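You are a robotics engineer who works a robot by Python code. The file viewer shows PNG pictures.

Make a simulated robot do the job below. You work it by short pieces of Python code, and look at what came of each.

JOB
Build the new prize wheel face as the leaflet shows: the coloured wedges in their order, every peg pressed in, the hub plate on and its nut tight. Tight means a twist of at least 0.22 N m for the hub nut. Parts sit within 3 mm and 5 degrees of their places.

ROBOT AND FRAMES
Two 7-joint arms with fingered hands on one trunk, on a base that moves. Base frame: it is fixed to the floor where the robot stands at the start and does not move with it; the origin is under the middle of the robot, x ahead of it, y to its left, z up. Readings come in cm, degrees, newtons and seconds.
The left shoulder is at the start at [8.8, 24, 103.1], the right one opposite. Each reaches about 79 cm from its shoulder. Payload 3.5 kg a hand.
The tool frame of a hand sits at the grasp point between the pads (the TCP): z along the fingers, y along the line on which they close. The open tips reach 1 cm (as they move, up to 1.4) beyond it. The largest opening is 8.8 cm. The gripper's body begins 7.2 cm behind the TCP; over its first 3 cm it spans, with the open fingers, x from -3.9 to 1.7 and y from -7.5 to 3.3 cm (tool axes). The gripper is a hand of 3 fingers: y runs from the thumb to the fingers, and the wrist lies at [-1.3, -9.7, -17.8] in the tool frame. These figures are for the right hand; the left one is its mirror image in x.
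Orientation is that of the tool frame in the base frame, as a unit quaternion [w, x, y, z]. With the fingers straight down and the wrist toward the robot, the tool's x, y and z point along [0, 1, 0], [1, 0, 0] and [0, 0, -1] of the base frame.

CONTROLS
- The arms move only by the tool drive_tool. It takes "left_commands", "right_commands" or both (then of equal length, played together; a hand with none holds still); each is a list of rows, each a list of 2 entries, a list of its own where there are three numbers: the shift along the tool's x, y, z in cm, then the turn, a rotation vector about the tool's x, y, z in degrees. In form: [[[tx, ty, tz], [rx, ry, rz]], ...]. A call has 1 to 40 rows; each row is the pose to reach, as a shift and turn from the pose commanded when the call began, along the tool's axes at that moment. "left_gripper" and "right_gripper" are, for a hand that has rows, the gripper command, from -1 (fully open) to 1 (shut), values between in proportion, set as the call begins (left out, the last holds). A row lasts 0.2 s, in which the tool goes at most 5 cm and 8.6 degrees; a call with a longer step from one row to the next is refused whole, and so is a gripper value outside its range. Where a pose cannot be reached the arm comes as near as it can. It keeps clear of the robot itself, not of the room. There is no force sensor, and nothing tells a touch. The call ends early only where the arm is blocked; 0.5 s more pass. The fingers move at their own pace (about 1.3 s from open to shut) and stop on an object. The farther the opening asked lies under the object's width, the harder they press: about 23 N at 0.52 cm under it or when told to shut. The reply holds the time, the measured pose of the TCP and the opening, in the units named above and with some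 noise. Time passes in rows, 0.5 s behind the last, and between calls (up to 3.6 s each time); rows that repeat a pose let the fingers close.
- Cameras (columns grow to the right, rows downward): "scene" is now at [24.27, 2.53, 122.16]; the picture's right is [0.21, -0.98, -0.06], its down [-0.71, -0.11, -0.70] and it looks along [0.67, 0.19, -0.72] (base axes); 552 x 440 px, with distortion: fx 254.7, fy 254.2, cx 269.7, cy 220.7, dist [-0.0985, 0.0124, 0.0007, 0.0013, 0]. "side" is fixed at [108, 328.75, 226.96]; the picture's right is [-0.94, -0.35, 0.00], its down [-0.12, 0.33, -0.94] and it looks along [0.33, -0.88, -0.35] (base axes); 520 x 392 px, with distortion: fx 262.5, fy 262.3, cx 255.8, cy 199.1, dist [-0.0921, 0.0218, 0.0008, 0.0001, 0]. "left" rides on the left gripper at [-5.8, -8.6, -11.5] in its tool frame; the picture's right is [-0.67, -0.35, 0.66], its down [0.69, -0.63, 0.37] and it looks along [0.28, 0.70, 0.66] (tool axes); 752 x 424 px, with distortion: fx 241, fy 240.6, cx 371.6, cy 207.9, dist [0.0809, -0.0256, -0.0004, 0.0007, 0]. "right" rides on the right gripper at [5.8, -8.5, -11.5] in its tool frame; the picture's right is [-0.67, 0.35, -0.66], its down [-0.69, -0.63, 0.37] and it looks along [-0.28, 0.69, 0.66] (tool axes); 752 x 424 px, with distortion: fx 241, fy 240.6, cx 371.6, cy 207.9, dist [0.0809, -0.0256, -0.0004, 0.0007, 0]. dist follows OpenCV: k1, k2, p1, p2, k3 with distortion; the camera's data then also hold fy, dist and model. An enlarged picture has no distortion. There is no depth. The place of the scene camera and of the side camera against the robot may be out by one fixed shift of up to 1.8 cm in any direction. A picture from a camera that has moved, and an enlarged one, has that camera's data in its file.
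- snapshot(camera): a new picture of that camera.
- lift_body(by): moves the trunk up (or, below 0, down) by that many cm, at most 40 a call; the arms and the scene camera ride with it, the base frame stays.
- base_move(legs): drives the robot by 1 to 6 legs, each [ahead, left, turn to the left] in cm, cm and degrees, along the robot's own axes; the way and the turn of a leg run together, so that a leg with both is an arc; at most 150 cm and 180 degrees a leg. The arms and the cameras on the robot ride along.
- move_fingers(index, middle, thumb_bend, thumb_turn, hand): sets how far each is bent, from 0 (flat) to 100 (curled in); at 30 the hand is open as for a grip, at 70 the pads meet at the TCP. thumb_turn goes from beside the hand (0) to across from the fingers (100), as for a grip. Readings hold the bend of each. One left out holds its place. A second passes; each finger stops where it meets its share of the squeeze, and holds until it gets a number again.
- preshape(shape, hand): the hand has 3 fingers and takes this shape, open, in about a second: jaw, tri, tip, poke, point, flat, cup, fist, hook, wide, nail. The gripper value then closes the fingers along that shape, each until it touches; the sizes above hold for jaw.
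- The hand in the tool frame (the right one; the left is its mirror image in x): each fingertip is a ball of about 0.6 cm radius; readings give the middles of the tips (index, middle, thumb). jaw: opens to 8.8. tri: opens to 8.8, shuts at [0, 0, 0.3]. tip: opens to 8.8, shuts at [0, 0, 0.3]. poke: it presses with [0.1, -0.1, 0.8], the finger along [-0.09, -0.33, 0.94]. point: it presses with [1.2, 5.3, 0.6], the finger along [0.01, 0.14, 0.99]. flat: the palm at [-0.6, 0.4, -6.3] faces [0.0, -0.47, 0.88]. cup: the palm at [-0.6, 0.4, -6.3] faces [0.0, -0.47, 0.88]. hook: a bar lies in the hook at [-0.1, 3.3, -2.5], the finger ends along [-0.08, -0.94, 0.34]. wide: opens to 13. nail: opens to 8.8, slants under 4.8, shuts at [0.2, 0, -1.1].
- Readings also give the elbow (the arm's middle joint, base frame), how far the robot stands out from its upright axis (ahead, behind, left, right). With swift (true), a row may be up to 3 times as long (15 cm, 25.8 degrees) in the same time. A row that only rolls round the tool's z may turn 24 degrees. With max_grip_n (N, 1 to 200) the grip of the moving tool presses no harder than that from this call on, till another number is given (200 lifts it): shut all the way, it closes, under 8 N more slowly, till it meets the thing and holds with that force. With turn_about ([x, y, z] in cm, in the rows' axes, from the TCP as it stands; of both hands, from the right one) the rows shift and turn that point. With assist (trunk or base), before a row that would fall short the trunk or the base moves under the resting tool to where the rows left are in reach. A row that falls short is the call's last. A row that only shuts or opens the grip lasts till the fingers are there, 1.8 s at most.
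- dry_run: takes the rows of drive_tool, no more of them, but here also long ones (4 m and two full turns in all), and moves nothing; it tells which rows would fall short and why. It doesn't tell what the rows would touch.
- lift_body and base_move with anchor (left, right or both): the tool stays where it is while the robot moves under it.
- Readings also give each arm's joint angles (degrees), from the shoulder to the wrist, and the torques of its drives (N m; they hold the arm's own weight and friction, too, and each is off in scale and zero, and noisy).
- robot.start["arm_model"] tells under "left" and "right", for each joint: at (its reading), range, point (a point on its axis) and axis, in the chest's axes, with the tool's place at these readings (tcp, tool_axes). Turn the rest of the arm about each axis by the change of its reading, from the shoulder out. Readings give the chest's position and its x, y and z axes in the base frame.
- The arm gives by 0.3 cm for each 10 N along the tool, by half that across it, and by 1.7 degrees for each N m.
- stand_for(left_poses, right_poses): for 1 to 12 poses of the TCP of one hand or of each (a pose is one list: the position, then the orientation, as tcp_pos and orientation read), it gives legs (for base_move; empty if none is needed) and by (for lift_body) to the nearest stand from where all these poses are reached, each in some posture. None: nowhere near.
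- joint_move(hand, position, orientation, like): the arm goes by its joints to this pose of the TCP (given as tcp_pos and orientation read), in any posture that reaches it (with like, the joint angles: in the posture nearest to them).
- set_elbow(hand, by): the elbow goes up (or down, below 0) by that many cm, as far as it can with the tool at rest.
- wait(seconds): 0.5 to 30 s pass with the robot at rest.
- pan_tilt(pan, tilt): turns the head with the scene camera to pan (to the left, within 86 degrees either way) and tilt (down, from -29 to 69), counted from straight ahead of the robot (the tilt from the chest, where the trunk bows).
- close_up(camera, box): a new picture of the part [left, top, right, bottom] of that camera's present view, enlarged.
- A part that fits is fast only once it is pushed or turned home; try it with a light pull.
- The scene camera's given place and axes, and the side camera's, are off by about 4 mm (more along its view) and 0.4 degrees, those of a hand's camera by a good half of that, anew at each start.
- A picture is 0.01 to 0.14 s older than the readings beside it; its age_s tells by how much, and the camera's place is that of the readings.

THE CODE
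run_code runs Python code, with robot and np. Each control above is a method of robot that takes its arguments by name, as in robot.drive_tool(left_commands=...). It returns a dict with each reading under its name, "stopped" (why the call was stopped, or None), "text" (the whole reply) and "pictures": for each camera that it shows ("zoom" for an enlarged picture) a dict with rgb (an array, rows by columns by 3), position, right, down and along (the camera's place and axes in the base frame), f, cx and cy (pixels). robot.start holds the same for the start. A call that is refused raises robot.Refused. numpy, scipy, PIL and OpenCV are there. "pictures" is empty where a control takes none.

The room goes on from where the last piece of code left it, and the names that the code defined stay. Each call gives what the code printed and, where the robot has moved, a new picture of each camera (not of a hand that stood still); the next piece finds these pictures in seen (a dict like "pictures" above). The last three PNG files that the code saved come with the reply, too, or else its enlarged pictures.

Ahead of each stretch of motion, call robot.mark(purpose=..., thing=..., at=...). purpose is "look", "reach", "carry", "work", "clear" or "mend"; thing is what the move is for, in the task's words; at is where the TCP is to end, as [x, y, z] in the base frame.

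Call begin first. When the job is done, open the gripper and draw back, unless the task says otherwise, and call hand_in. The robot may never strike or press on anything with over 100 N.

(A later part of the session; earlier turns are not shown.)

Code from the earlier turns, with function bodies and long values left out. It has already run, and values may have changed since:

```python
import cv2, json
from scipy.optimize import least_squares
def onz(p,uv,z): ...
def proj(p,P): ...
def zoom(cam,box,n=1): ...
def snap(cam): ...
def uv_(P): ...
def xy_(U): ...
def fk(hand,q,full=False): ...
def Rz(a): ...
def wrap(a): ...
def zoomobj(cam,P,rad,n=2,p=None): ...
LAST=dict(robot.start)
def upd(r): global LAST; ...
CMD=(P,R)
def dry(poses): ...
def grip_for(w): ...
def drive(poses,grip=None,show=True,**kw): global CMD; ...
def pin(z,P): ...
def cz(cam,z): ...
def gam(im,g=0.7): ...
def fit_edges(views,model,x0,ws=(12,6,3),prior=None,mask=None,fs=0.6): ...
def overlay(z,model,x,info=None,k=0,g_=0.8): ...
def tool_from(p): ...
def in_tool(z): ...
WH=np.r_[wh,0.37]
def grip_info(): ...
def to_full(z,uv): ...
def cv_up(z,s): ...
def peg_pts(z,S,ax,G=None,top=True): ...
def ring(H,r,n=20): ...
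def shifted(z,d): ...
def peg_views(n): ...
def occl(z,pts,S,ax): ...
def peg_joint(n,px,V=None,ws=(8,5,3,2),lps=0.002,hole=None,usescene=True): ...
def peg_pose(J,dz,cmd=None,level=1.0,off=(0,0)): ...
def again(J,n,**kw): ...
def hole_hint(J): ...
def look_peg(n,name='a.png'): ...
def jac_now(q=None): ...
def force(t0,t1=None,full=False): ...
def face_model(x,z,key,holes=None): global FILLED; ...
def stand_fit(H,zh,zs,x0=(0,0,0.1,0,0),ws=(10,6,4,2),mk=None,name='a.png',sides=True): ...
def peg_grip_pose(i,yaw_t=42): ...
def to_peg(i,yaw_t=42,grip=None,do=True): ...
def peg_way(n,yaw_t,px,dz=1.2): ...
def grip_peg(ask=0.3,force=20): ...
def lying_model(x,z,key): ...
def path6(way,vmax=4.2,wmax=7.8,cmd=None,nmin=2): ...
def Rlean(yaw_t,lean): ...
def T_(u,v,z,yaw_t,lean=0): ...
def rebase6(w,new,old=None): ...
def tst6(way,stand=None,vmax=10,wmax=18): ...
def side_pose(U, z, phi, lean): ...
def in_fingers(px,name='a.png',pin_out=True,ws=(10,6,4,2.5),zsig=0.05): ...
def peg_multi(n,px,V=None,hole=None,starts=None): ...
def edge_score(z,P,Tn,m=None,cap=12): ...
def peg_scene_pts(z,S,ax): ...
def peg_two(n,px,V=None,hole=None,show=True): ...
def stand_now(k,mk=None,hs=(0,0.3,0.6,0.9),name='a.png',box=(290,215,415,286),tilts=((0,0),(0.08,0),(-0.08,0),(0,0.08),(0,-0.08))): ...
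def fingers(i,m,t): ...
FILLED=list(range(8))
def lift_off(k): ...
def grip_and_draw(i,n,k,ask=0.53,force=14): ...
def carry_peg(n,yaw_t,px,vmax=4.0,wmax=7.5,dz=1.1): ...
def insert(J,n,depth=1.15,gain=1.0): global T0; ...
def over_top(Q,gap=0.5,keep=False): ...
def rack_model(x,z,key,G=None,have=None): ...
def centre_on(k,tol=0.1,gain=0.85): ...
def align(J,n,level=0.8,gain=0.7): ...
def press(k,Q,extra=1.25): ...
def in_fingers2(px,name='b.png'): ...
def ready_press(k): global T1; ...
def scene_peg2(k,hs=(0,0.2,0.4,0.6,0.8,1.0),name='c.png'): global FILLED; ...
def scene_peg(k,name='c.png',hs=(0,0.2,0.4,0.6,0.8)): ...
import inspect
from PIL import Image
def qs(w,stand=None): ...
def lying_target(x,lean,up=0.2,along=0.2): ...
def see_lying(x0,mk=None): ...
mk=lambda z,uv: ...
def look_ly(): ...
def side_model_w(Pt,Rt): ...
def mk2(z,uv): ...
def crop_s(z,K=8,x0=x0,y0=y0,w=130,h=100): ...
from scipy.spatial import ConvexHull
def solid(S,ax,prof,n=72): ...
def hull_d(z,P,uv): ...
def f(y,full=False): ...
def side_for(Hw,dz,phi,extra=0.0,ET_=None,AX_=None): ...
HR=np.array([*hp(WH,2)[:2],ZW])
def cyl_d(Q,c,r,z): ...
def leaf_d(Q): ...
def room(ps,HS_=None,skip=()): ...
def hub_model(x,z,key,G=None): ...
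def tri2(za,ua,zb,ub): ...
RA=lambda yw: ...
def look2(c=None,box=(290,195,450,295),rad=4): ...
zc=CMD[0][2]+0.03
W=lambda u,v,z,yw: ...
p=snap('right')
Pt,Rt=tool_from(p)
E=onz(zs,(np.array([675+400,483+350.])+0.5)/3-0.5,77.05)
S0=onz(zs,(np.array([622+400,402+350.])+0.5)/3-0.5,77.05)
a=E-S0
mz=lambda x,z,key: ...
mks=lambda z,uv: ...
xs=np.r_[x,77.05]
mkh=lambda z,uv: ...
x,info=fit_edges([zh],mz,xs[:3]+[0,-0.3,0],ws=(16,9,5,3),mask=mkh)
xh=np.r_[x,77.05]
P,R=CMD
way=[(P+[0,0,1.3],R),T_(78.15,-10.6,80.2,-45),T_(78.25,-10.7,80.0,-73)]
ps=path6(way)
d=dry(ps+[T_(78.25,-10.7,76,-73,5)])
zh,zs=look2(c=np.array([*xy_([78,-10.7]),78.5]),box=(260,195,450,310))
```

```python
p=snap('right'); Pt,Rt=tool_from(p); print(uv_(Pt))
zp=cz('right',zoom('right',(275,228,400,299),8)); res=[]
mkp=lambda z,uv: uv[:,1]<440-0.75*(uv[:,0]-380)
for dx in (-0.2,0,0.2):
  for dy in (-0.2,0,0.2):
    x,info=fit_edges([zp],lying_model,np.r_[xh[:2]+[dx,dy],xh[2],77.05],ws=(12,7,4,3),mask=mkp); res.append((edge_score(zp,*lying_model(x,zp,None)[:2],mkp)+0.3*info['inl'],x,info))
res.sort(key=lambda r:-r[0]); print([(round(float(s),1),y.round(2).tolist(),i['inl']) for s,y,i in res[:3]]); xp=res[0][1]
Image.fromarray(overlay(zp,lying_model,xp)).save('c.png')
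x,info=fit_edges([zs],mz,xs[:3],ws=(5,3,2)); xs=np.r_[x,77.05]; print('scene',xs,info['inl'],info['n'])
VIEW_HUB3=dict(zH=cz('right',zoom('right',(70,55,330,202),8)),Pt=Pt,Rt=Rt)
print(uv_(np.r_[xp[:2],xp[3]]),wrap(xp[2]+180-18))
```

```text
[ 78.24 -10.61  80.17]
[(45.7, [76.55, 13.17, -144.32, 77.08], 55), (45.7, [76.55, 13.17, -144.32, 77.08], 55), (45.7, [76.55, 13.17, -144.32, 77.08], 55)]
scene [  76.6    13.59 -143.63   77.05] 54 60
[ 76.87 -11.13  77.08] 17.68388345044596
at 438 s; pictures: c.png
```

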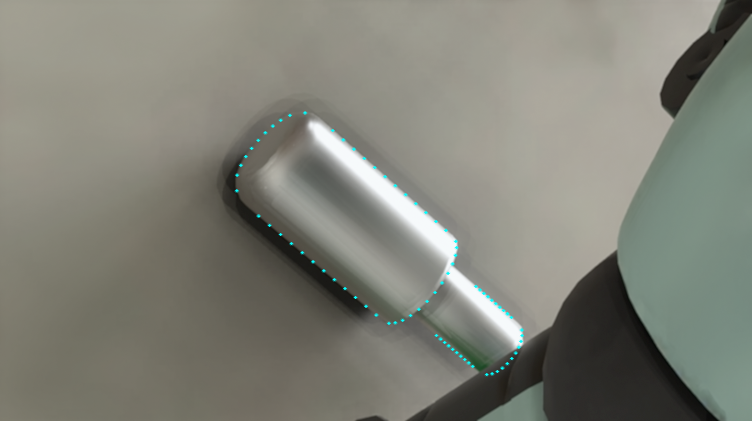

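```python
dh=-(Rz(xp[2])@[1,0,0]); A=np.array([xp[0],xp[1],xp[3]])+1.25*dh+0.5*(CMD[0]-Pt); YP=wrap(xp[2]+180-18)-90
R=Rlean(YP,0); Pg=A-R@[0.1,0,0]; Pg[2]=77.9
P0=CMD[0]; ps=[(P0+(Pg-P0)*np.array([a,a,b]),R) for a,b in ((0.4,0.1),(0.8,0.35),(1,0.65),(1,0.9),(1,1))]
robot.mark(purpose='mend',thing='peg',at=[float(v) for v in Pg-[0,0,1.6]])
r=drive(ps,grip=grip_for(2.3),max_grip_n=5,show=False); grip_info()
zh,zs=look2(c=np.array([*xy_([78,-10.7]),78.0]),box=(290,205,450,295))
```

```text
TEXT: ["right joints allow a turn about the tool's z of: [310.0, -120.0]"]
z 77.87 cmd 77.9 w 2.61 [[0.2, 1.74, -1.03], [-0.84, -0.34, -3.91], [0.09, -2.11, -1.08]] [70.0, 93.0, 49.0, 100.0]
at 439 s; pictures: scene, right, side, a.png, b.png
```

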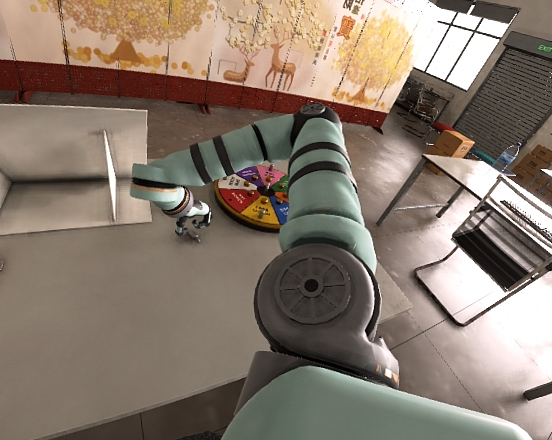

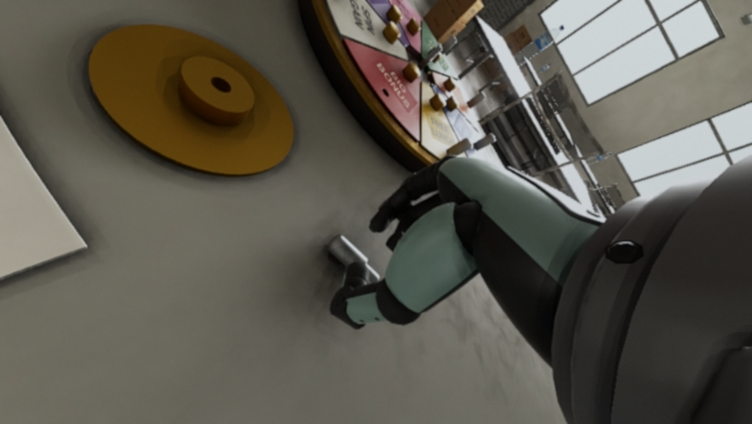

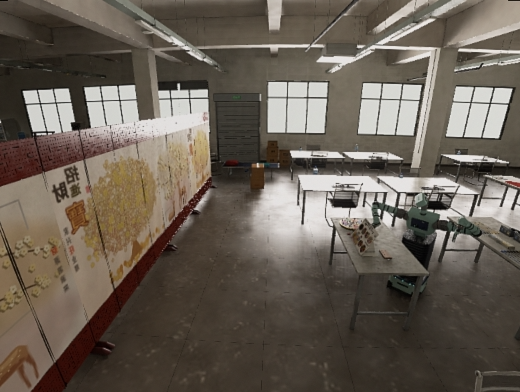

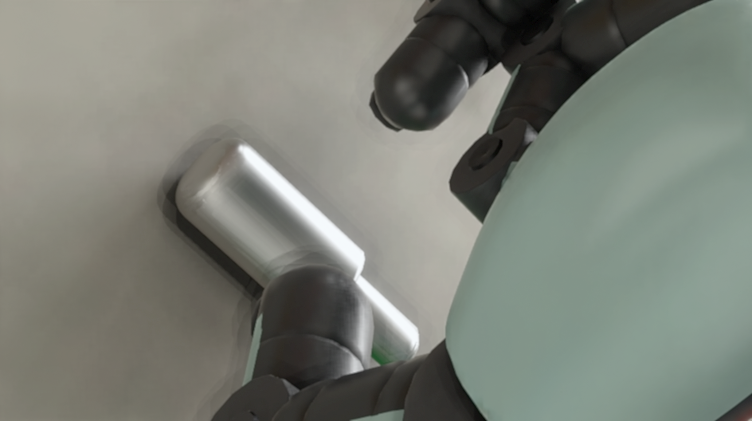

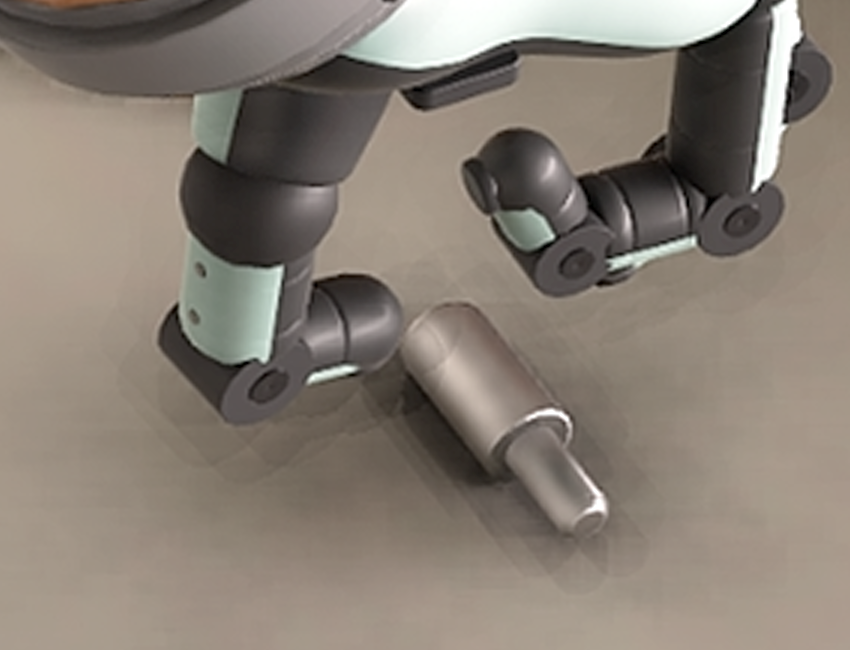

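```python
p=snap('right'); Pt,Rt=tool_from(p); print(uv_(Pt))
zp=cz('right',zoom('right',(295,222,420,293),8)); res=[]
mkp=lambda z,uv: (uv[:,1]<230)|((uv[:,0]>445)&(uv[:,1]<330))
for dx in (-0.15,0,0.15):
  for dy in (-0.15,0,0.15):
    x,info=fit_edges([zp],lying_model,np.r_[xp[:2]+[dx,dy],xp[2],77.0],ws=(12,7,4,3),mask=mkp); res.append((edge_score(zp,*lying_model(x,zp,None)[:2],mkp)+0.3*info['inl'],x,info))
res.sort(key=lambda r:-r[0]); x=res[0][1]; Image.fromarray(overlay(zp,lying_model,x)).save('c.png')
for s,x,i in res[:3]: print(round(s,1),x.round(2),i['inl'],'pinch point in tool',Rt.T@(np.array([x[0],x[1],x[3]])-1.25*(Rz(x[2])@[1,0,0])-Pt))
```

```text
[ 77.81 -10.9   77.77]
43.3 [  76.52   13.01 -144.3    76.91] 40 pinch point in tool [0.18 0.04 0.86]
43.3 [  76.52   13.01 -144.3    76.91] 40 pinch point in tool [0.18 0.04 0.86]
43.3 [  76.52   13.01 -144.3    76.91] 40 pinch point in tool [0.18 0.04 0.86]
at 439 s; pictures: c.png
```

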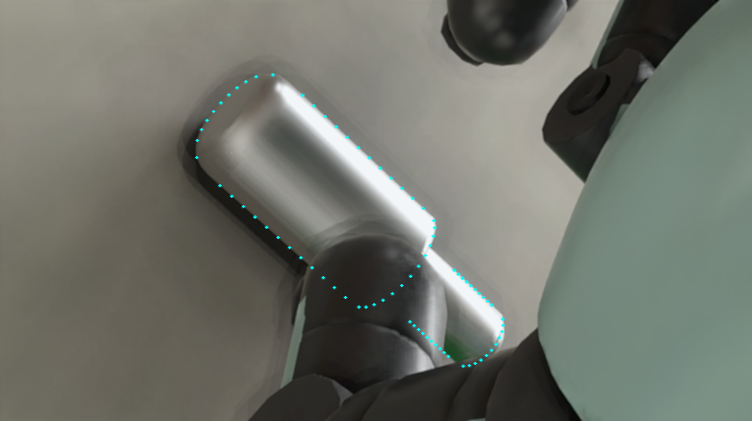

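```python
P,R=CMD; T0=LAST['right_joint torques']; e=R@[0.02,0.1,0]
ps=[(P+e-[0,0,d],R) for d in (0.6,1.3,1.7,1.86)]
r=drive(ps,show=False); grip_info(); print('force',force(T0)[0])
zh,zs=look2(c=np.array([*xy_([78,-10.7]),77.6]),box=(310,215,435,286))
```

```text
TEXT: ["right joints allow a turn about the tool's z of: [330.0, -120.0]"]
z 75.92 cmd 76.04 w 2.36 [[0.2, 1.82, -1.07], [-0.8, -0.41, -3.96], [0.1, -1.8, -1.17]] [71.0, 93.0, 50.0, 100.0]
force [-0.41  0.35  0.89]
at 441 s; pictures: scene, right, side, a.png, b.png
```

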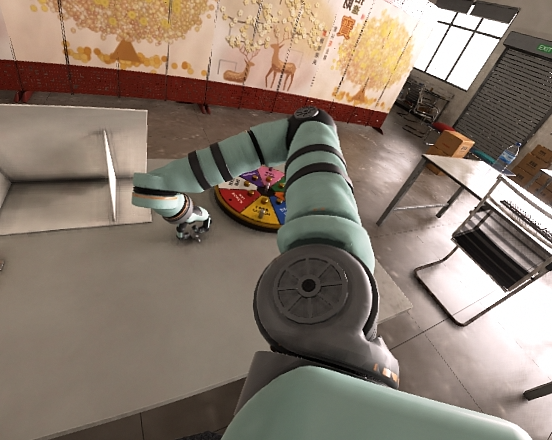

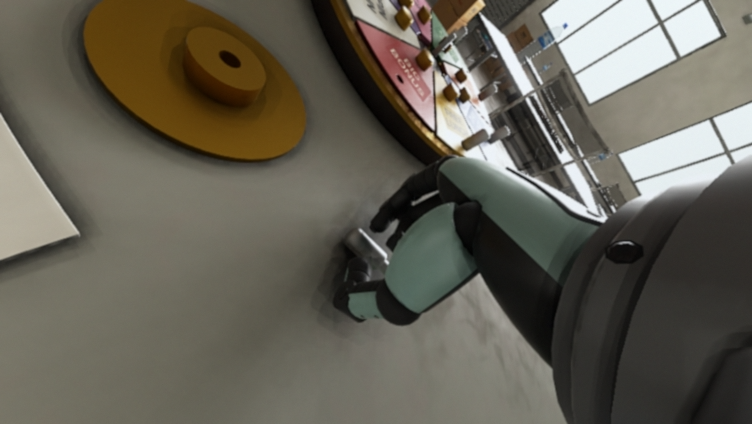

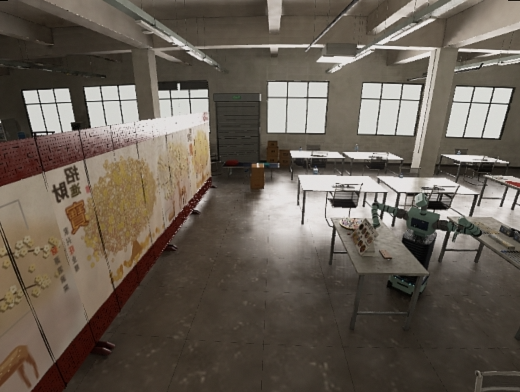

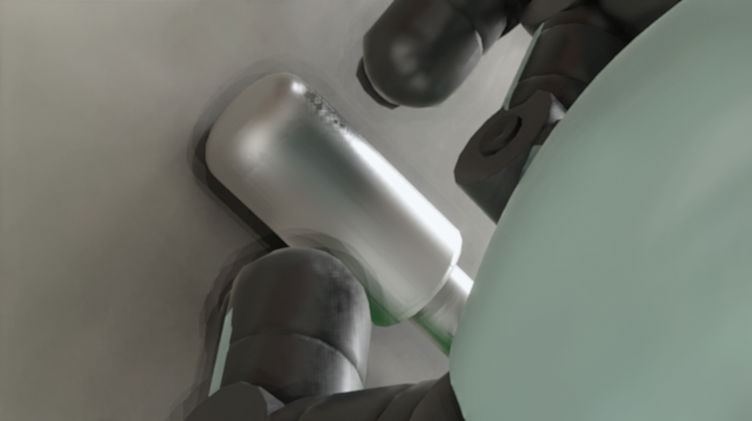

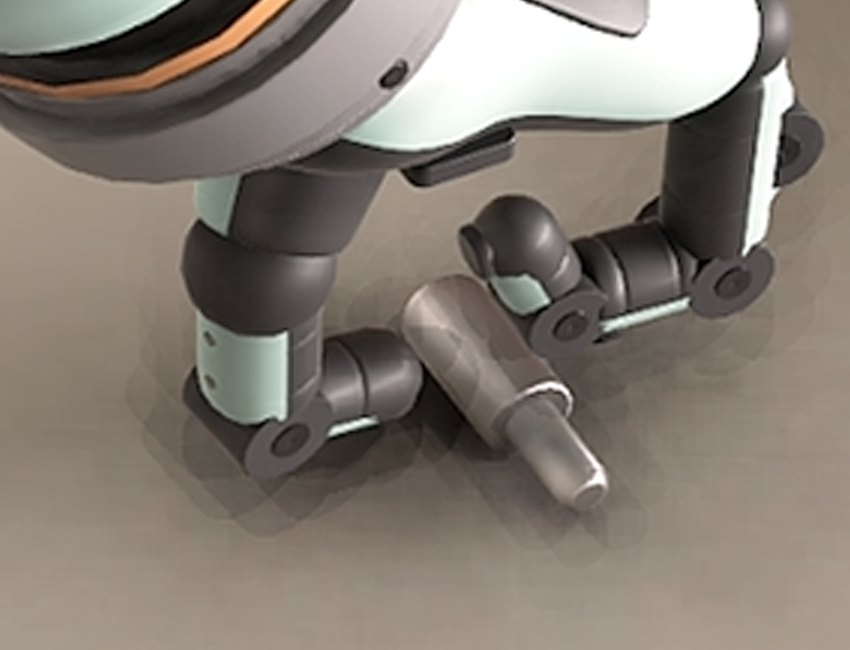

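```python
r=drive([CMD],grip=1.0,max_grip_n=5,show=False); grip_info(); print('t',LAST['time_s'],'force',force(T0)[0])
za=cz('right',zoom('right',(310,215,435,286),6))
P,R=CMD
robot.mark(purpose='carry',thing='peg',at=[float(v) for v in HR+[0,0,3]])
r=drive([(P+[0,0,0.5],R),(P+[0,0,1.1],R)],show=False); grip_info(); print('t',LAST['time_s'])
zh,zs=look2(c=np.array([*xy_([78,-10.7]),78.3]),box=(310,215,435,286))
Image.fromarray(gam(za['rgb'],0.7)).save('c.png')
```

```text
TEXT: ["right joints allow a turn about the tool's z of: [330.0, -120.0]"]
z 75.96 cmd 76.04 w 0.74 [[0.31, 0.79, -0.97], [-0.67, -0.35, -4.32], [0.23, -1.29, -1.17]] [74.0, 96.0, 50.0, 100.0]
t 442.2 force [-0.    0.26  0.2 ]
TEXT: ["right joints allow a turn about the tool's z of: [330.0, -120.0]"]
z 77.16 cmd 77.14 w 0.74 [[0.31, 0.79, -0.97], [-0.67, -0.38, -4.74], [0.18, -1.3, -1.06]] [74.0, 99.0, 50.0, 100.0]
t 443.0
at 443 s; pictures: scene, right, side, a.png, b.png, c.png
```

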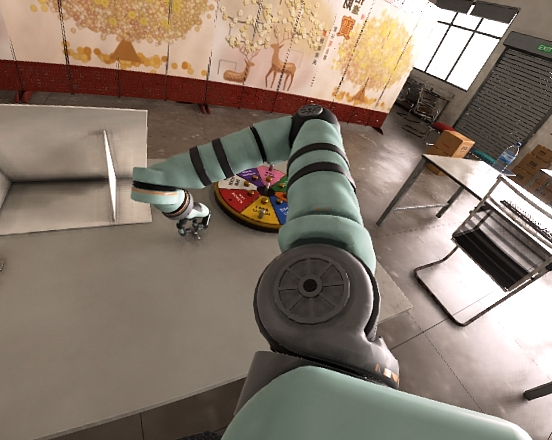

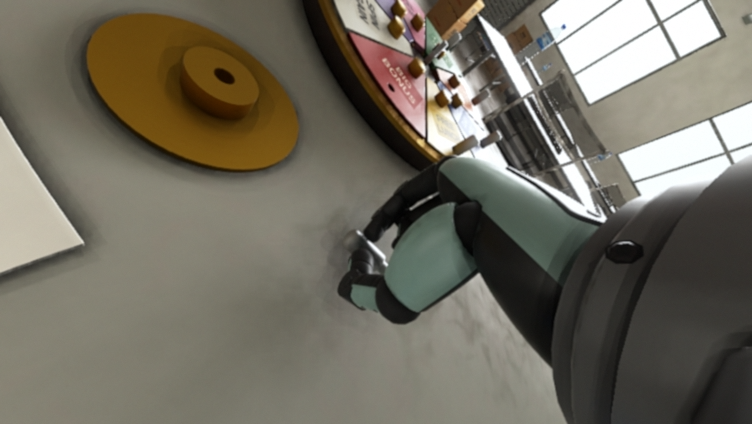

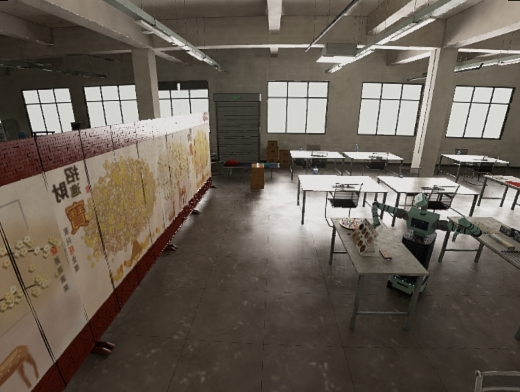

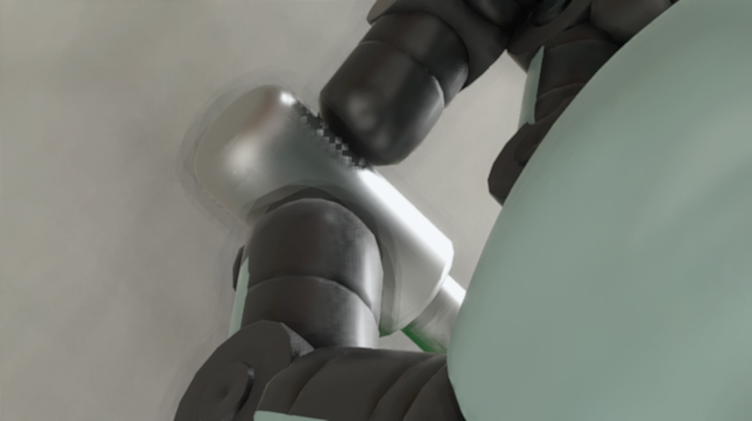

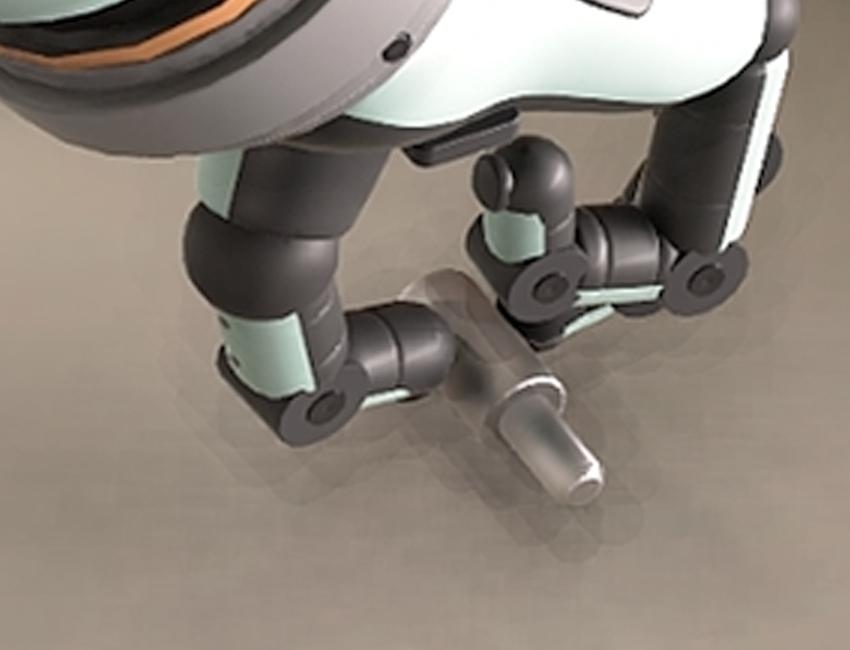

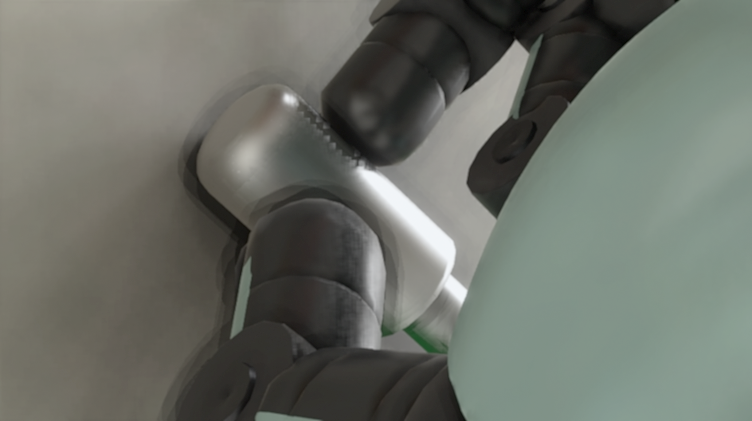

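```python
def side_model(x,z,key):
    return (*peg_pts(z,x[:3],np.array([-1.0,x[3],x[4]])),None)
def nail_mask(z,uv):
    u=to_full(z,uv); a=(u-[310,215])*752/125   # in the pixels of the (310,215,435,286) zoom
    pts=[tuple(map(float,q)) for q in a]
    thumb=np.array([(235,260),(255,205),(300,185),(350,200),(392,245),(392,345),(450,345),(450,421),(150,421)],np.float32)
    index=np.array([(312,100),(345,40),(400,0),(520,0),(440,130),(395,172),(360,168)],np.float32)
    palm=np.array([(440,421),(442,340),(462,270),(485,205),(480,170),(530,40),(752,0),(900,0),(900,600),(440,600)],np.float32)
    return np.array([all(cv2.pointPolygonTest(P,q,True)<-3 for P in (thumb,index,palm)) and q[1]<345 for q in pts])
def nail_fit(z,x0,name=None,ws=(7,4,2.5)):
    zt=in_tool(z); res=[]
    pr=lambda y:np.r_[((y[:3]+np.array([1,-y[3],-y[4]])*(0.25-y[0]))[1]+0.255)/0.02]
    for d in [(0,0,0),(0.1,0,0),(-0.1,0,0),(0,0,0.1),(0,0,-0.1)]:
        x,info=fit_edges([zt],side_model,np.array(x0)+[*d,0,0],ws=ws,mask=nail_mask,prior=pr); res.append((edge_score(zt,*side_model(x,zt,None)[:2],nail_mask)+0.3*info['inl'],x,info))
    res.sort(key=lambda r:-r[0]); _,x,info=res[0]; ax=np.array([-1,x[3],x[4]]); ax/=np.linalg.norm(ax)
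    print('shoulder',x[:3].round(3).tolist(),'slopes',x[3:].round(3).tolist(),'end',(x[:3]+1.5*ax).round(2).tolist(),'top',(x[:3]-2.6*ax).round(2).tolist(),info['inl'],info['n'],round(info['rms'],2))
    if name: Image.fromarray(overlay(zt,side_model,x)).save(name)
    return x
x0=[-1.05,-0.25,-1.0,0,0]
xa=nail_fit(za,x0); xb=nail_fit(zh,x0,'c.png')
r=upd(robot.wait(seconds=2)); grip_info(); print(LAST['time_s'])
zh2=cz('right',zoom('right',(310,215,435,286),8)); xc=nail_fit(zh2,xb,'a.png')
d=np.abs(zh2['rgb'].astype(int)-zh['rgb']).sum(2); Image.fromarray(np.clip(d*3,0,255).astype(np.uint8)).save('b.png')
```

```text
shoulder [-1.118, -0.223, -0.958] slopes [-0.006, -0.01] end [-2.62, -0.23, -0.97] top [1.48, -0.21, -0.93] 29 30 0.27
shoulder [-1.107, -0.23, -0.943] slopes [-0.006, -0.016] end [-2.61, -0.24, -0.97] top [1.49, -0.21, -0.9] 29 30 0.3
z 77.16 cmd 77.14 w 0.74 [[0.31, 0.79, -0.97], [-0.67, -0.38, -4.74], [0.18, -1.3, -1.06]] [74.0, 99.0, 50.0, 100.0]
445.0
shoulder [-1.107, -0.232, -0.945] slopes [-0.009, -0.017] end [-2.61, -0.25, -0.97] top [1.49, -0.21, -0.9] 30 31 0.31
at 445 s; pictures: scene, side, c.png, a.png, b.png
```

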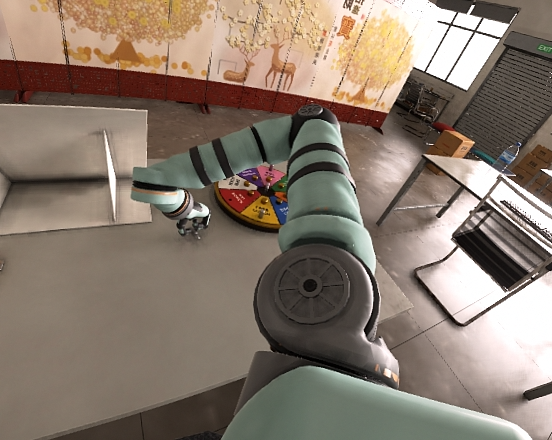

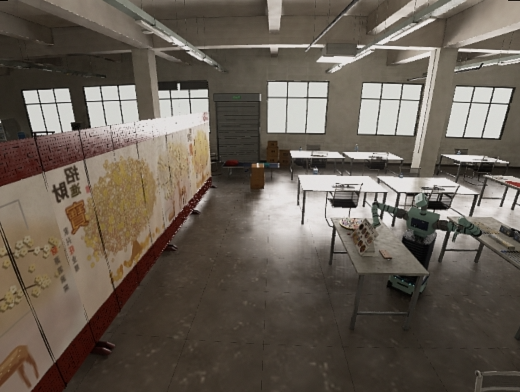

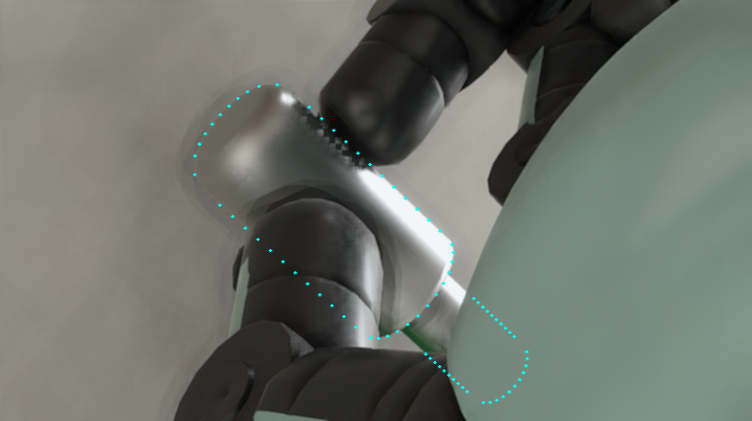

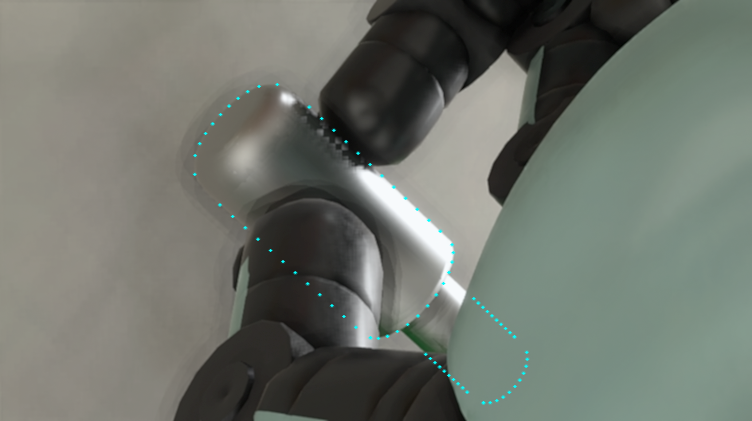

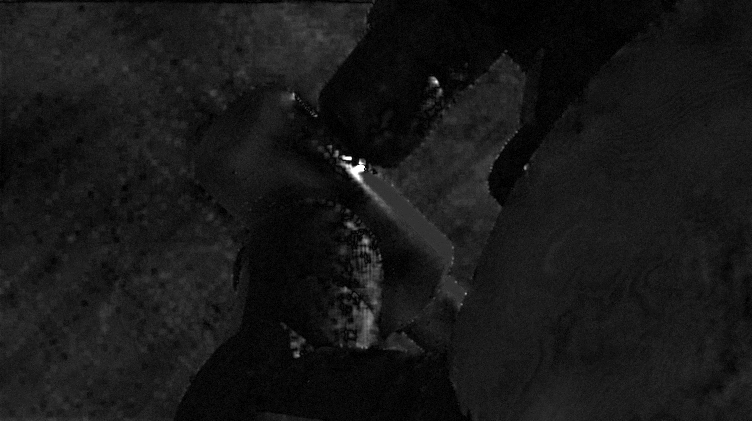

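```python
XN=xc.copy()
def end_ax(x):
    a=np.array([-1,x[3],x[4]]); a/=np.linalg.norm(a); return x[:3]+1.5*a,a
ET,AXT=end_ax(XN); PHI=-40
fw=np.array([*xy_([np.cos(np.radians(PHI)),np.sin(np.radians(PHI))]),0]); lf=np.cross([0,0,1],fw)
Pf,Rf=side_for(HR,0.8,PHI,extra=8); print(uv_(Pf),Rf[:,2],Rf@AXT)
p=snap('right'); im=gam(p['rgb'],0.7); pt=in_tool(p)
for b,l,h in [(0,0,0),(2,0,0.3),(3,0,0.3),(4,0,0.3),(5,0,0.3),(6,0,0.3),(4,2,0.3),(5,1.5,0.3),(0,-3,0.3),(2,-2.5,0.3)]:
    P=Pf-b*fw+l*lf+[0,0,h]; t=Rf.T@(HR-P); u=np.ravel(proj(pt,t)); print((b,l,h),t.round(1),u.round()); cv2.circle(im,(int(u[0]),int(u[1])),2,(255,0,0),-1)
Image.fromarray(cv2.resize(im[170:370,280:500],None,fx=4,fy=4)).save('a.png')
HN=[([0.25,-0.25,-1.0],1.0),([-2.2,-0.25,-0.97],0.45),([-1.2,2.6,-2.6],0.8),([-1.5,3,-6],1.0),([0,-3.3,-1.2],0.9),([0,-4.3,-4],1.6),([-0.8,0.5,-8.5],2.0),([-1.1,-4.5,-8.5],2.9),([-1.3,-5.5,-12.5],3.6),([-1.3,-7.5,-15],3.8),([-1.3,-9.7,-17.8],4.5),([5.8,-8.5,-11.5],3.0)]
print(room([side_for(HR,-0.7,PHI,extra=8)],HN))
```

```text
[ 88.56 -24.1   82.46] [ 0.92 -0.37 -0.12] [-0.13  0.05 -0.99]
(0, 0, 0) [-3.4 -0.3 -0.9] [401. 286.]
(2, 0, 0.3) [-3.5 -0.3  1.1] [380. 291.]
(3, 0, 0.3) [-3.3 -0.3  2.1] [369. 292.]
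(4, 0, 0.3) [-3.2 -0.3  3.1] [360. 293.]
(5, 0, 0.3) [-3.1 -0.3  4.1] [350. 294.]
(6, 0, 0.3) [-3.  -0.3  5.1] [342. 295.]
(4, 2, 0.3) [-3.2  1.7  3.1] [369. 271.]
(5, 1.5, 0.3) [-3.1  1.2  4.1] [358. 278.]
(0, -3, 0.3) [-3.7 -3.3 -0.8] [389. 337.]
(2, -2.5, 0.3) [-3.4 -2.8  1.1] [367. 327.]
{'table': (0.9, [-1.3, -9.7, -17.8], 0), 'leaf': (2.2, [-1.3, -9.7, -17.8], 0), 'hub': (1.4, [-1.3, -5.5, -12.5], 0), 'wheel': (-0.5, [-2.2, -0.25, -0.97], 0), 'knobs': (4.8, [0.25, -0.25, -1.0], 0), 'stud': (11.9, [0.25, -0.25, -1.0], 0), 'pegs': (5.6, [-1.5, 3, -6], 0)}
at 445 s; pictures: a.png
```

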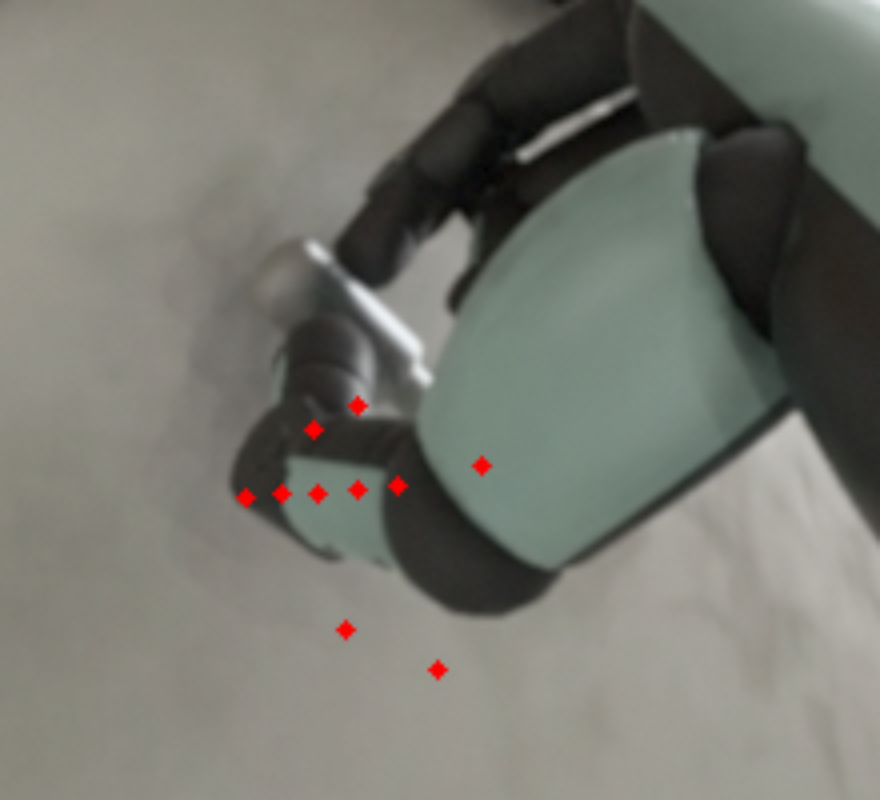

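```python
Ps=(Pf-2.5*fw-2.3*lf+[0,0,0.3],Rf); print(uv_(Ps[0]))
way=[T_(78.3,-10.5,79.5,-76,-4),T_(79,-11,82,-98,-32),T_(81.5,-17,83.0,-122,-68),Ps]
ps=path6(way,vmax=3.6,wmax=7.0); rm=room(ps,HN); print(len(ps),rm)
d=dry(ps+[(Pf,Rf),side_for(HR,-0.8,PHI,extra=8)]); print(d)
assert d.startswith('every row') and min(v[0] for v in rm.values())>0.6
robot.mark(purpose='carry',thing='peg',at=[float(v) for v in Pf])
r=drive(ps); grip_info()
zh=cz('right',zoom('right',(310,215,435,286),8)); xn=nail_fit(zh,XN,'a.png')
zs=cz('scene',zoomobj('scene',np.array([*xy_([82,-12]),80]),14,4)); Image.fromarray(gam(cv_up(zs,2)['rgb'],0.8)).save('b.png')
```

```text
[ 85.17 -24.25  82.76]
16 {'table': (2.6, [0.25, -0.25, -1.0], 0), 'leaf': (5.6, [-1.3, -9.7, -17.8], 15), 'hub': (5.0, [-1.3, -5.5, -12.5], 15), 'wheel': (0.9, [-2.2, -0.25, -0.97], 15), 'knobs': (6.3, [0.25, -0.25, -1.0], 15), 'stud': (12.9, [0.25, -0.25, -1.0], 15), 'pegs': (3.7, [-1.2, 2.6, -2.6], 15)}
every row is in reach
TEXT: ["right joints allow a turn about the tool's z of: [100.0, -10.0]"]
meas-cmd [-0.13  0.13 -0.  ] [-0.11  0.08 -0.03]
t 448.7 tcp [88.36  3.38 82.76] uv [ 85.08 -24.09] yaw(base) -112.1 w 0.74 base [16.59 -4.53 45.  ] elbow [ 71. -18. 109.] chest z 104.05 
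 q [102.6, 80.5, -140.6, 99.6, -165.1, 139.6, 17.8] tq [10.96, 2.09, 2.65, -1.14, -0.1, 0.16, 0.11] 
 tips [[0.31, 0.79, -0.97], [-0.67, -0.38, -4.74], [0.17, -1.37, -1.21]] [74.0, 99.0, 50.0, 100.0]
z 82.76 cmd 82.76 w 0.74 [[0.31, 0.79, -0.97], [-0.67, -0.38, -4.74], [0.17, -1.37, -1.21]] [74.0, 99.0, 50.0, 100.0]
shoulder [-1.124, -0.227, -0.997] slopes [0.006, -0.062] end [-2.62, -0.22, -1.09] top [1.47, -0.24, -0.83] 30 32 0.35
at 449 s; pictures: scene, right, side, a.png, b.png
```

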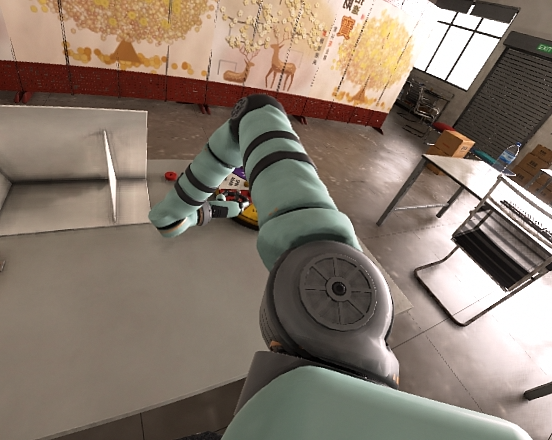

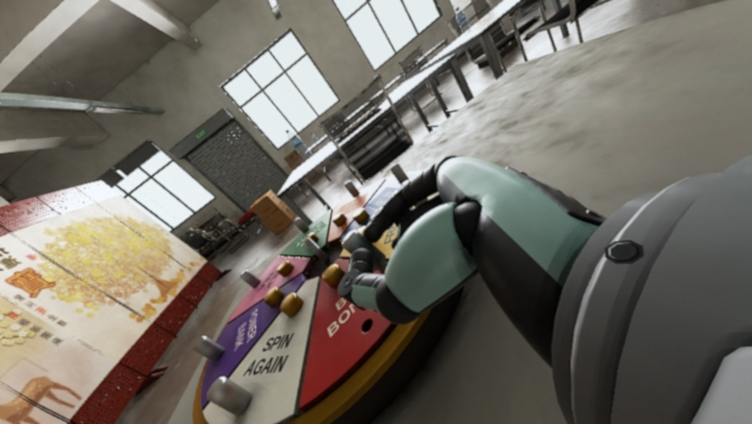

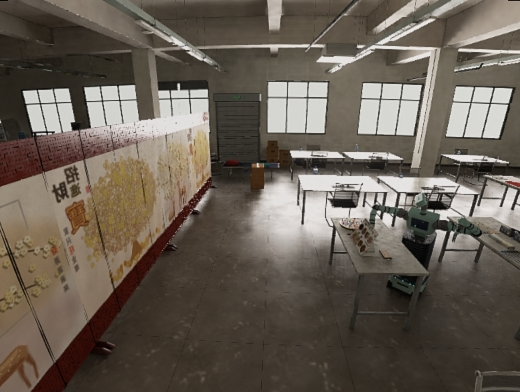

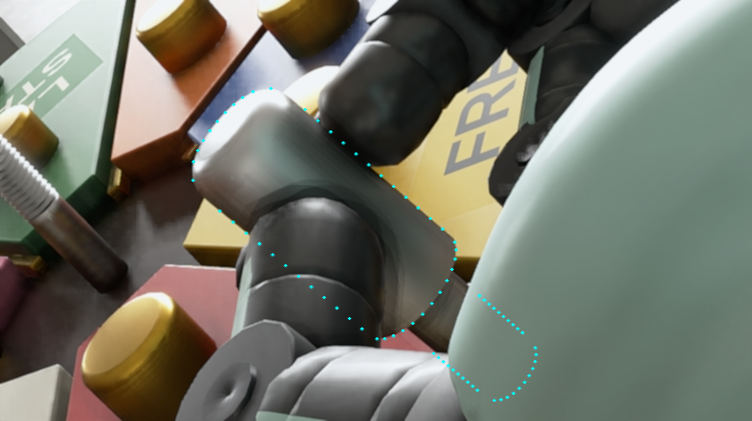

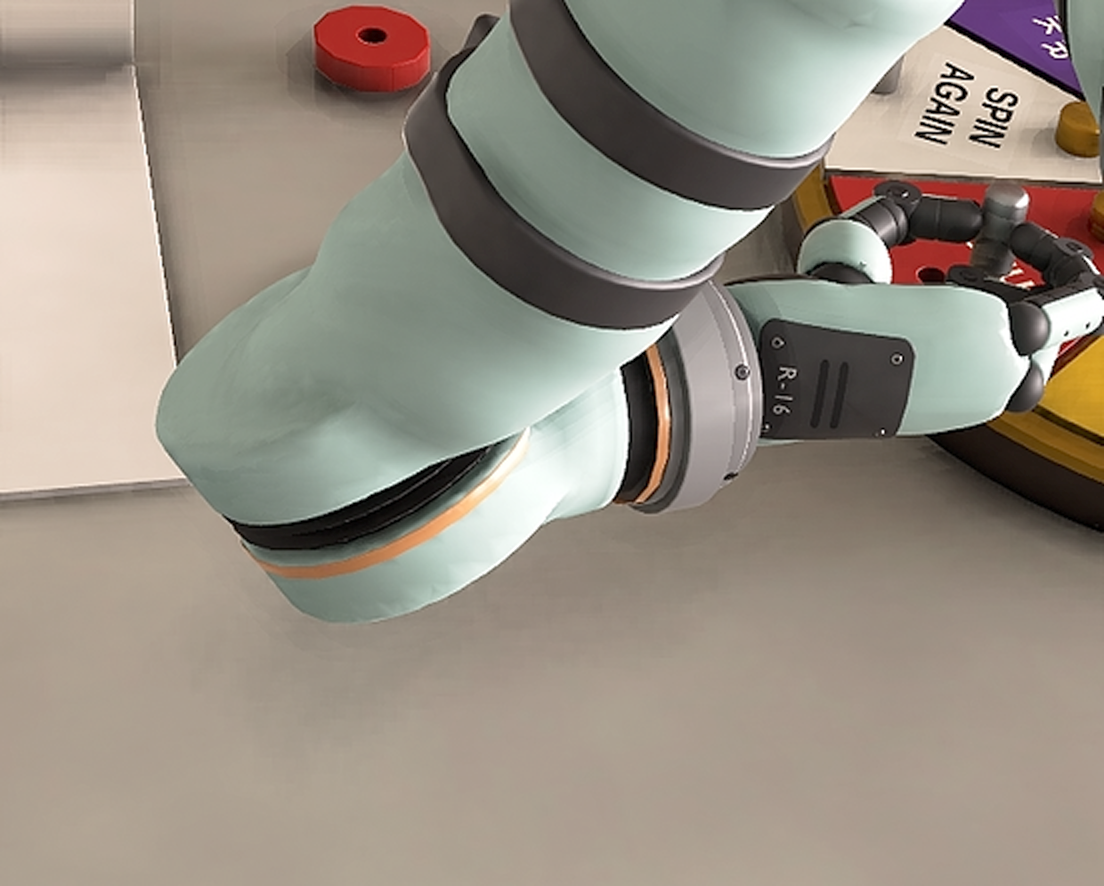

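```python
q=np.array(LAST['right_joint angles']); P_,R_,pts,axs=fk('right',q,True); Rc=np.array(LAST['chest axes']).T; Cc=np.array(LAST['chest position'])
Wc=Rc@pts[5]+Cc; a6=Rc@axs[5]; print('wrist',uv_(Wc),'axis6',a6,'fk tcp',uv_(Rc@P_+Cc))
z2=cv_up(zs,2)
out=[(245,545),(275,585),(310,617),(350,623),(410,613),(480,580),(550,525)]
ring_pts=[(260,565),(310,577),(380,556),(450,518),(520,455)]
def f(y):
    return np.r_[hull_d(z2,solid(Wc+[y[3],y[4],0],a6,[(y[0]*sg,y[2]),(y[1]*sg-0.6*sg,y[2]),(y[1]*sg,y[2]-0.6)]),out)/3,hull_d(z2,solid(Wc+[y[3],y[4],0],a6,[(y[0]*sg,y[2]),(y[0]*sg-sg*3,y[2])]),ring_pts)/3,y[3:]/0.4]
sg=-np.sign(a6[2]); s=least_squares(f,[0.5,2.5,4.1,0,0]); y=s.x; print(y,np.round(f(y),1))
S=solid(Wc+[y[3],y[4],0],a6,[(y[1]*sg-0.6*sg,y[2]),(y[1]*sg,y[2]-0.6)]); print('lowest',uv_(S[S[:,2].argmin()]))
im=gam(z2['rgb'],0.8); u=pin(z2,S); h=ConvexHull(u); cv2.polylines(im,[np.round(u[h.vertices]).astype(np.int32)],True,(0,255,255),1,cv2.LINE_AA); Image.fromarray(im[300:750,100:800]).save('b.png')
z=zoom('side',(335,205,422,270),8); Image.fromarray(gam(cv_up(z,2)['rgb'],0.7)).save('c.png')
zo=cz('right',zoom('right',(300,280,425,351),8)); Image.fromarray(gam(zo['rgb'],0.7)).save('a.png')
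```

```text
wrist [77.64 -5.62 83.79] axis6 [-0.07 -0.53 -0.84] fk tcp [ 85.01 -24.51  82.87]
[ 0.47  2.65  3.93 -0.22  0.33] [-0.4 -0.2  0.1  0.5 -0.5 -0.9  0.9  0.3  1.1 -0.2 -0.5 -0.4 -0.6  0.8]
lowest [78.01 -3.93 79.76]
at 449 s; pictures: b.png, c.png, a.png
```

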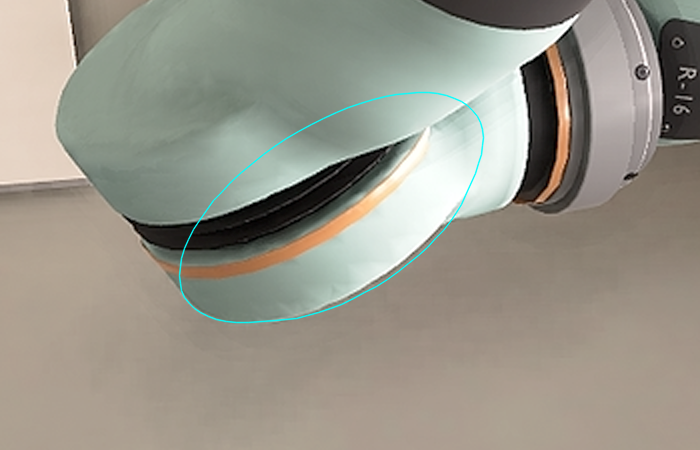

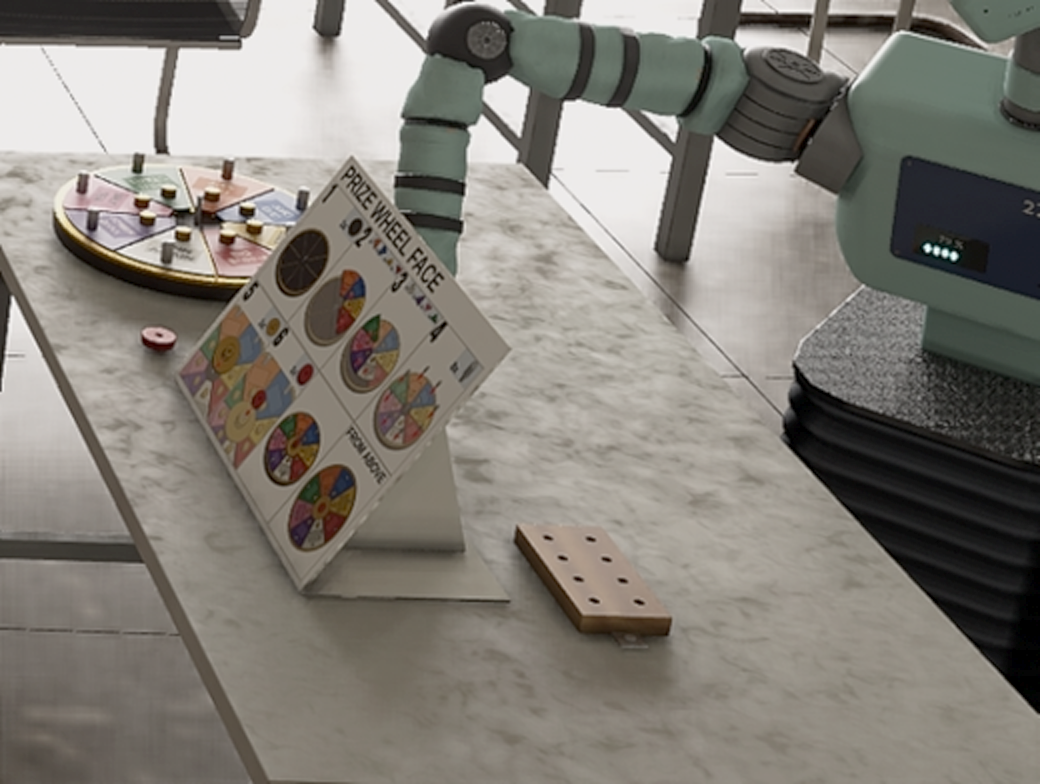

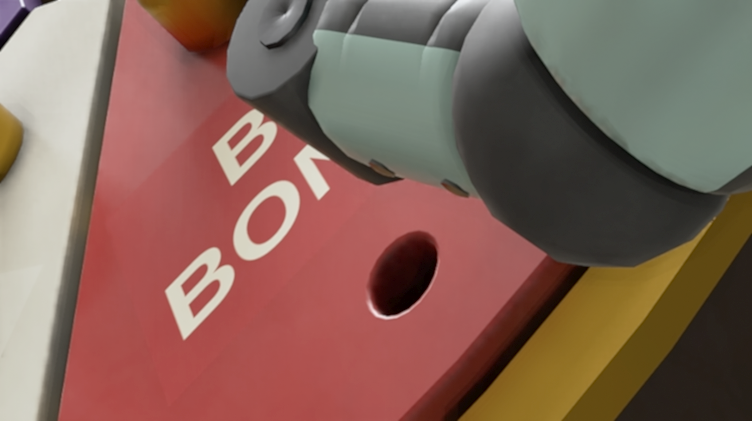

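```python
Mn=np.ones((424,752),np.uint8); cv2.fillPoly(Mn,[np.array([(752,155),(690,175),(640,195),(600,210),(560,192),(500,162),(455,151),(428,162),(398,181),(372,206),(358,223),(339,236),(343,262),(333,288),(343,306),(365,315),(376,313),(383,324),(400,329),(422,318),(478,279),(497,307),(547,367),(553,424),(752,424)],np.int32)],0)
def MK_NAIL(z,uv):
    u=np.round(to_full(z,uv)).astype(int); return Mn[u[:,1].clip(0,423),u[:,0].clip(0,751)]>0
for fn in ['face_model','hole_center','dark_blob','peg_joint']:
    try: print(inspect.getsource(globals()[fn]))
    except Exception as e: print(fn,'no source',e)
def wheel_side(name=None):
    global FILLED
    FILLED=list(range(8))
    p=snap('right'); V=[cz('right',zoom('right',b,3)) for b in [(170,300,390,424),(190,200,410,324),(280,150,500,274),(300,300,520,424)]]; res=[]
    for d in [(0,0,0),(.17,0,0),(-.17,0,0),(0,.17,0),(0,-.17,0),(.15,.15,0),(-.15,.15,0),(.15,-.15,0),(-.15,-.15,0),(0,0,.13),(0,0,-.13)]:
        y,info=fit_edges(V,face_model,WH[:4]+[d[0],d[1],0,d[2]],ws=(9,5,3),prior=lambda y:(y-WH[:4])/[0.3,0.3,0.05,0.3],mask=MK_NAIL); res.append((info['inl'],y,info))
    res.sort(key=lambda r:-r[0]); _,y,info=res[0]; print([(r[0],r[1].round(2).tolist()) for r in res[:5]],info['n'],round(info['rms'],2))
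    if name: Image.fromarray(overlay(cz('right',zoom('right',(150,160,620,424),2)),face_model,y)).save(name)
    return y,p
wh,p=wheel_side('b.png'); Pt,Rt=tool_from(p)
Hm=np.array([*wh[:2],wh[3]+0.8])+Rz(wh[2]+90)@[13.495,0,0]
rm_=lambda x,z,key:(*ring(np.array([x[0],x[1],Hm[2]]),x[2],24),None)
H0=onz(zo,np.array([402.,275]),Hm[2]); x,info=fit_edges([zo],rm_,[H0[0],H0[1],0.48],ws=(6,4,2.5)); Hd=np.array([x[0],x[1],Hm[2]]); print('hole direct',Hd,x[2],info['inl'],'by model',Hm)
Image.fromarray(overlay(zo,rm_,x)).save('a.png')
E,a=end_ax(xn); print('pin end - hole',Pt+Rt@E-Hd,'expected',Ps[0]+Rf@ET-HR)
```

```text
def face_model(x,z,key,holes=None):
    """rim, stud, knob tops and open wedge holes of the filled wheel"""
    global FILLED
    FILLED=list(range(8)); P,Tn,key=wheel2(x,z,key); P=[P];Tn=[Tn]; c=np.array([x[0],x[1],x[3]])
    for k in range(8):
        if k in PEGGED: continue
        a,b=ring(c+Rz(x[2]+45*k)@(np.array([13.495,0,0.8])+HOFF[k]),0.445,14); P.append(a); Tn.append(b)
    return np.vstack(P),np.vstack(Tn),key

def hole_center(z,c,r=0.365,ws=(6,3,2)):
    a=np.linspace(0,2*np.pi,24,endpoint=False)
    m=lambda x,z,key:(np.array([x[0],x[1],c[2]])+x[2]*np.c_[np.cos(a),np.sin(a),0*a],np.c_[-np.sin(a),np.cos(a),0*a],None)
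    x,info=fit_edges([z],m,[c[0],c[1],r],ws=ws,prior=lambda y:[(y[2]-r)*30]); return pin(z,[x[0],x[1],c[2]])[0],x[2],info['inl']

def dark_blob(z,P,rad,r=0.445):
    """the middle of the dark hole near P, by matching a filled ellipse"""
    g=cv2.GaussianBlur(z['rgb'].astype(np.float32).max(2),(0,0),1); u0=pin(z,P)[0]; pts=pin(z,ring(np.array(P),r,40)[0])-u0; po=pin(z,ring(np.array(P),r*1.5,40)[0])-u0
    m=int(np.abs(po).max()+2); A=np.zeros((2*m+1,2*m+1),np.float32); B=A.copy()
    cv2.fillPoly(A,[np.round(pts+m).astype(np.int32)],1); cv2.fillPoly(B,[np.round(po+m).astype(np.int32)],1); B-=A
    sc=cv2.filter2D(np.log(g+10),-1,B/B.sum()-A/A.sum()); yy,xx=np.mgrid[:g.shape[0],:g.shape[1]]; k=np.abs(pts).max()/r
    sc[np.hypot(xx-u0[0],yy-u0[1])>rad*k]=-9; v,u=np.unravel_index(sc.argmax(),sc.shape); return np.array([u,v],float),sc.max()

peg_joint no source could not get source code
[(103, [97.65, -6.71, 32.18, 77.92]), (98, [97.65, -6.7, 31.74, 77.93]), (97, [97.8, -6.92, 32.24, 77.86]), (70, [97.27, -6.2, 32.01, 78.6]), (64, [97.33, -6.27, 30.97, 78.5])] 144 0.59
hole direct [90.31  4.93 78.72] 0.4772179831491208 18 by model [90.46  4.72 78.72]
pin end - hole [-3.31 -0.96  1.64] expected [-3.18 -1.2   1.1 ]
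at 449 s; pictures: b.png, a.png
```

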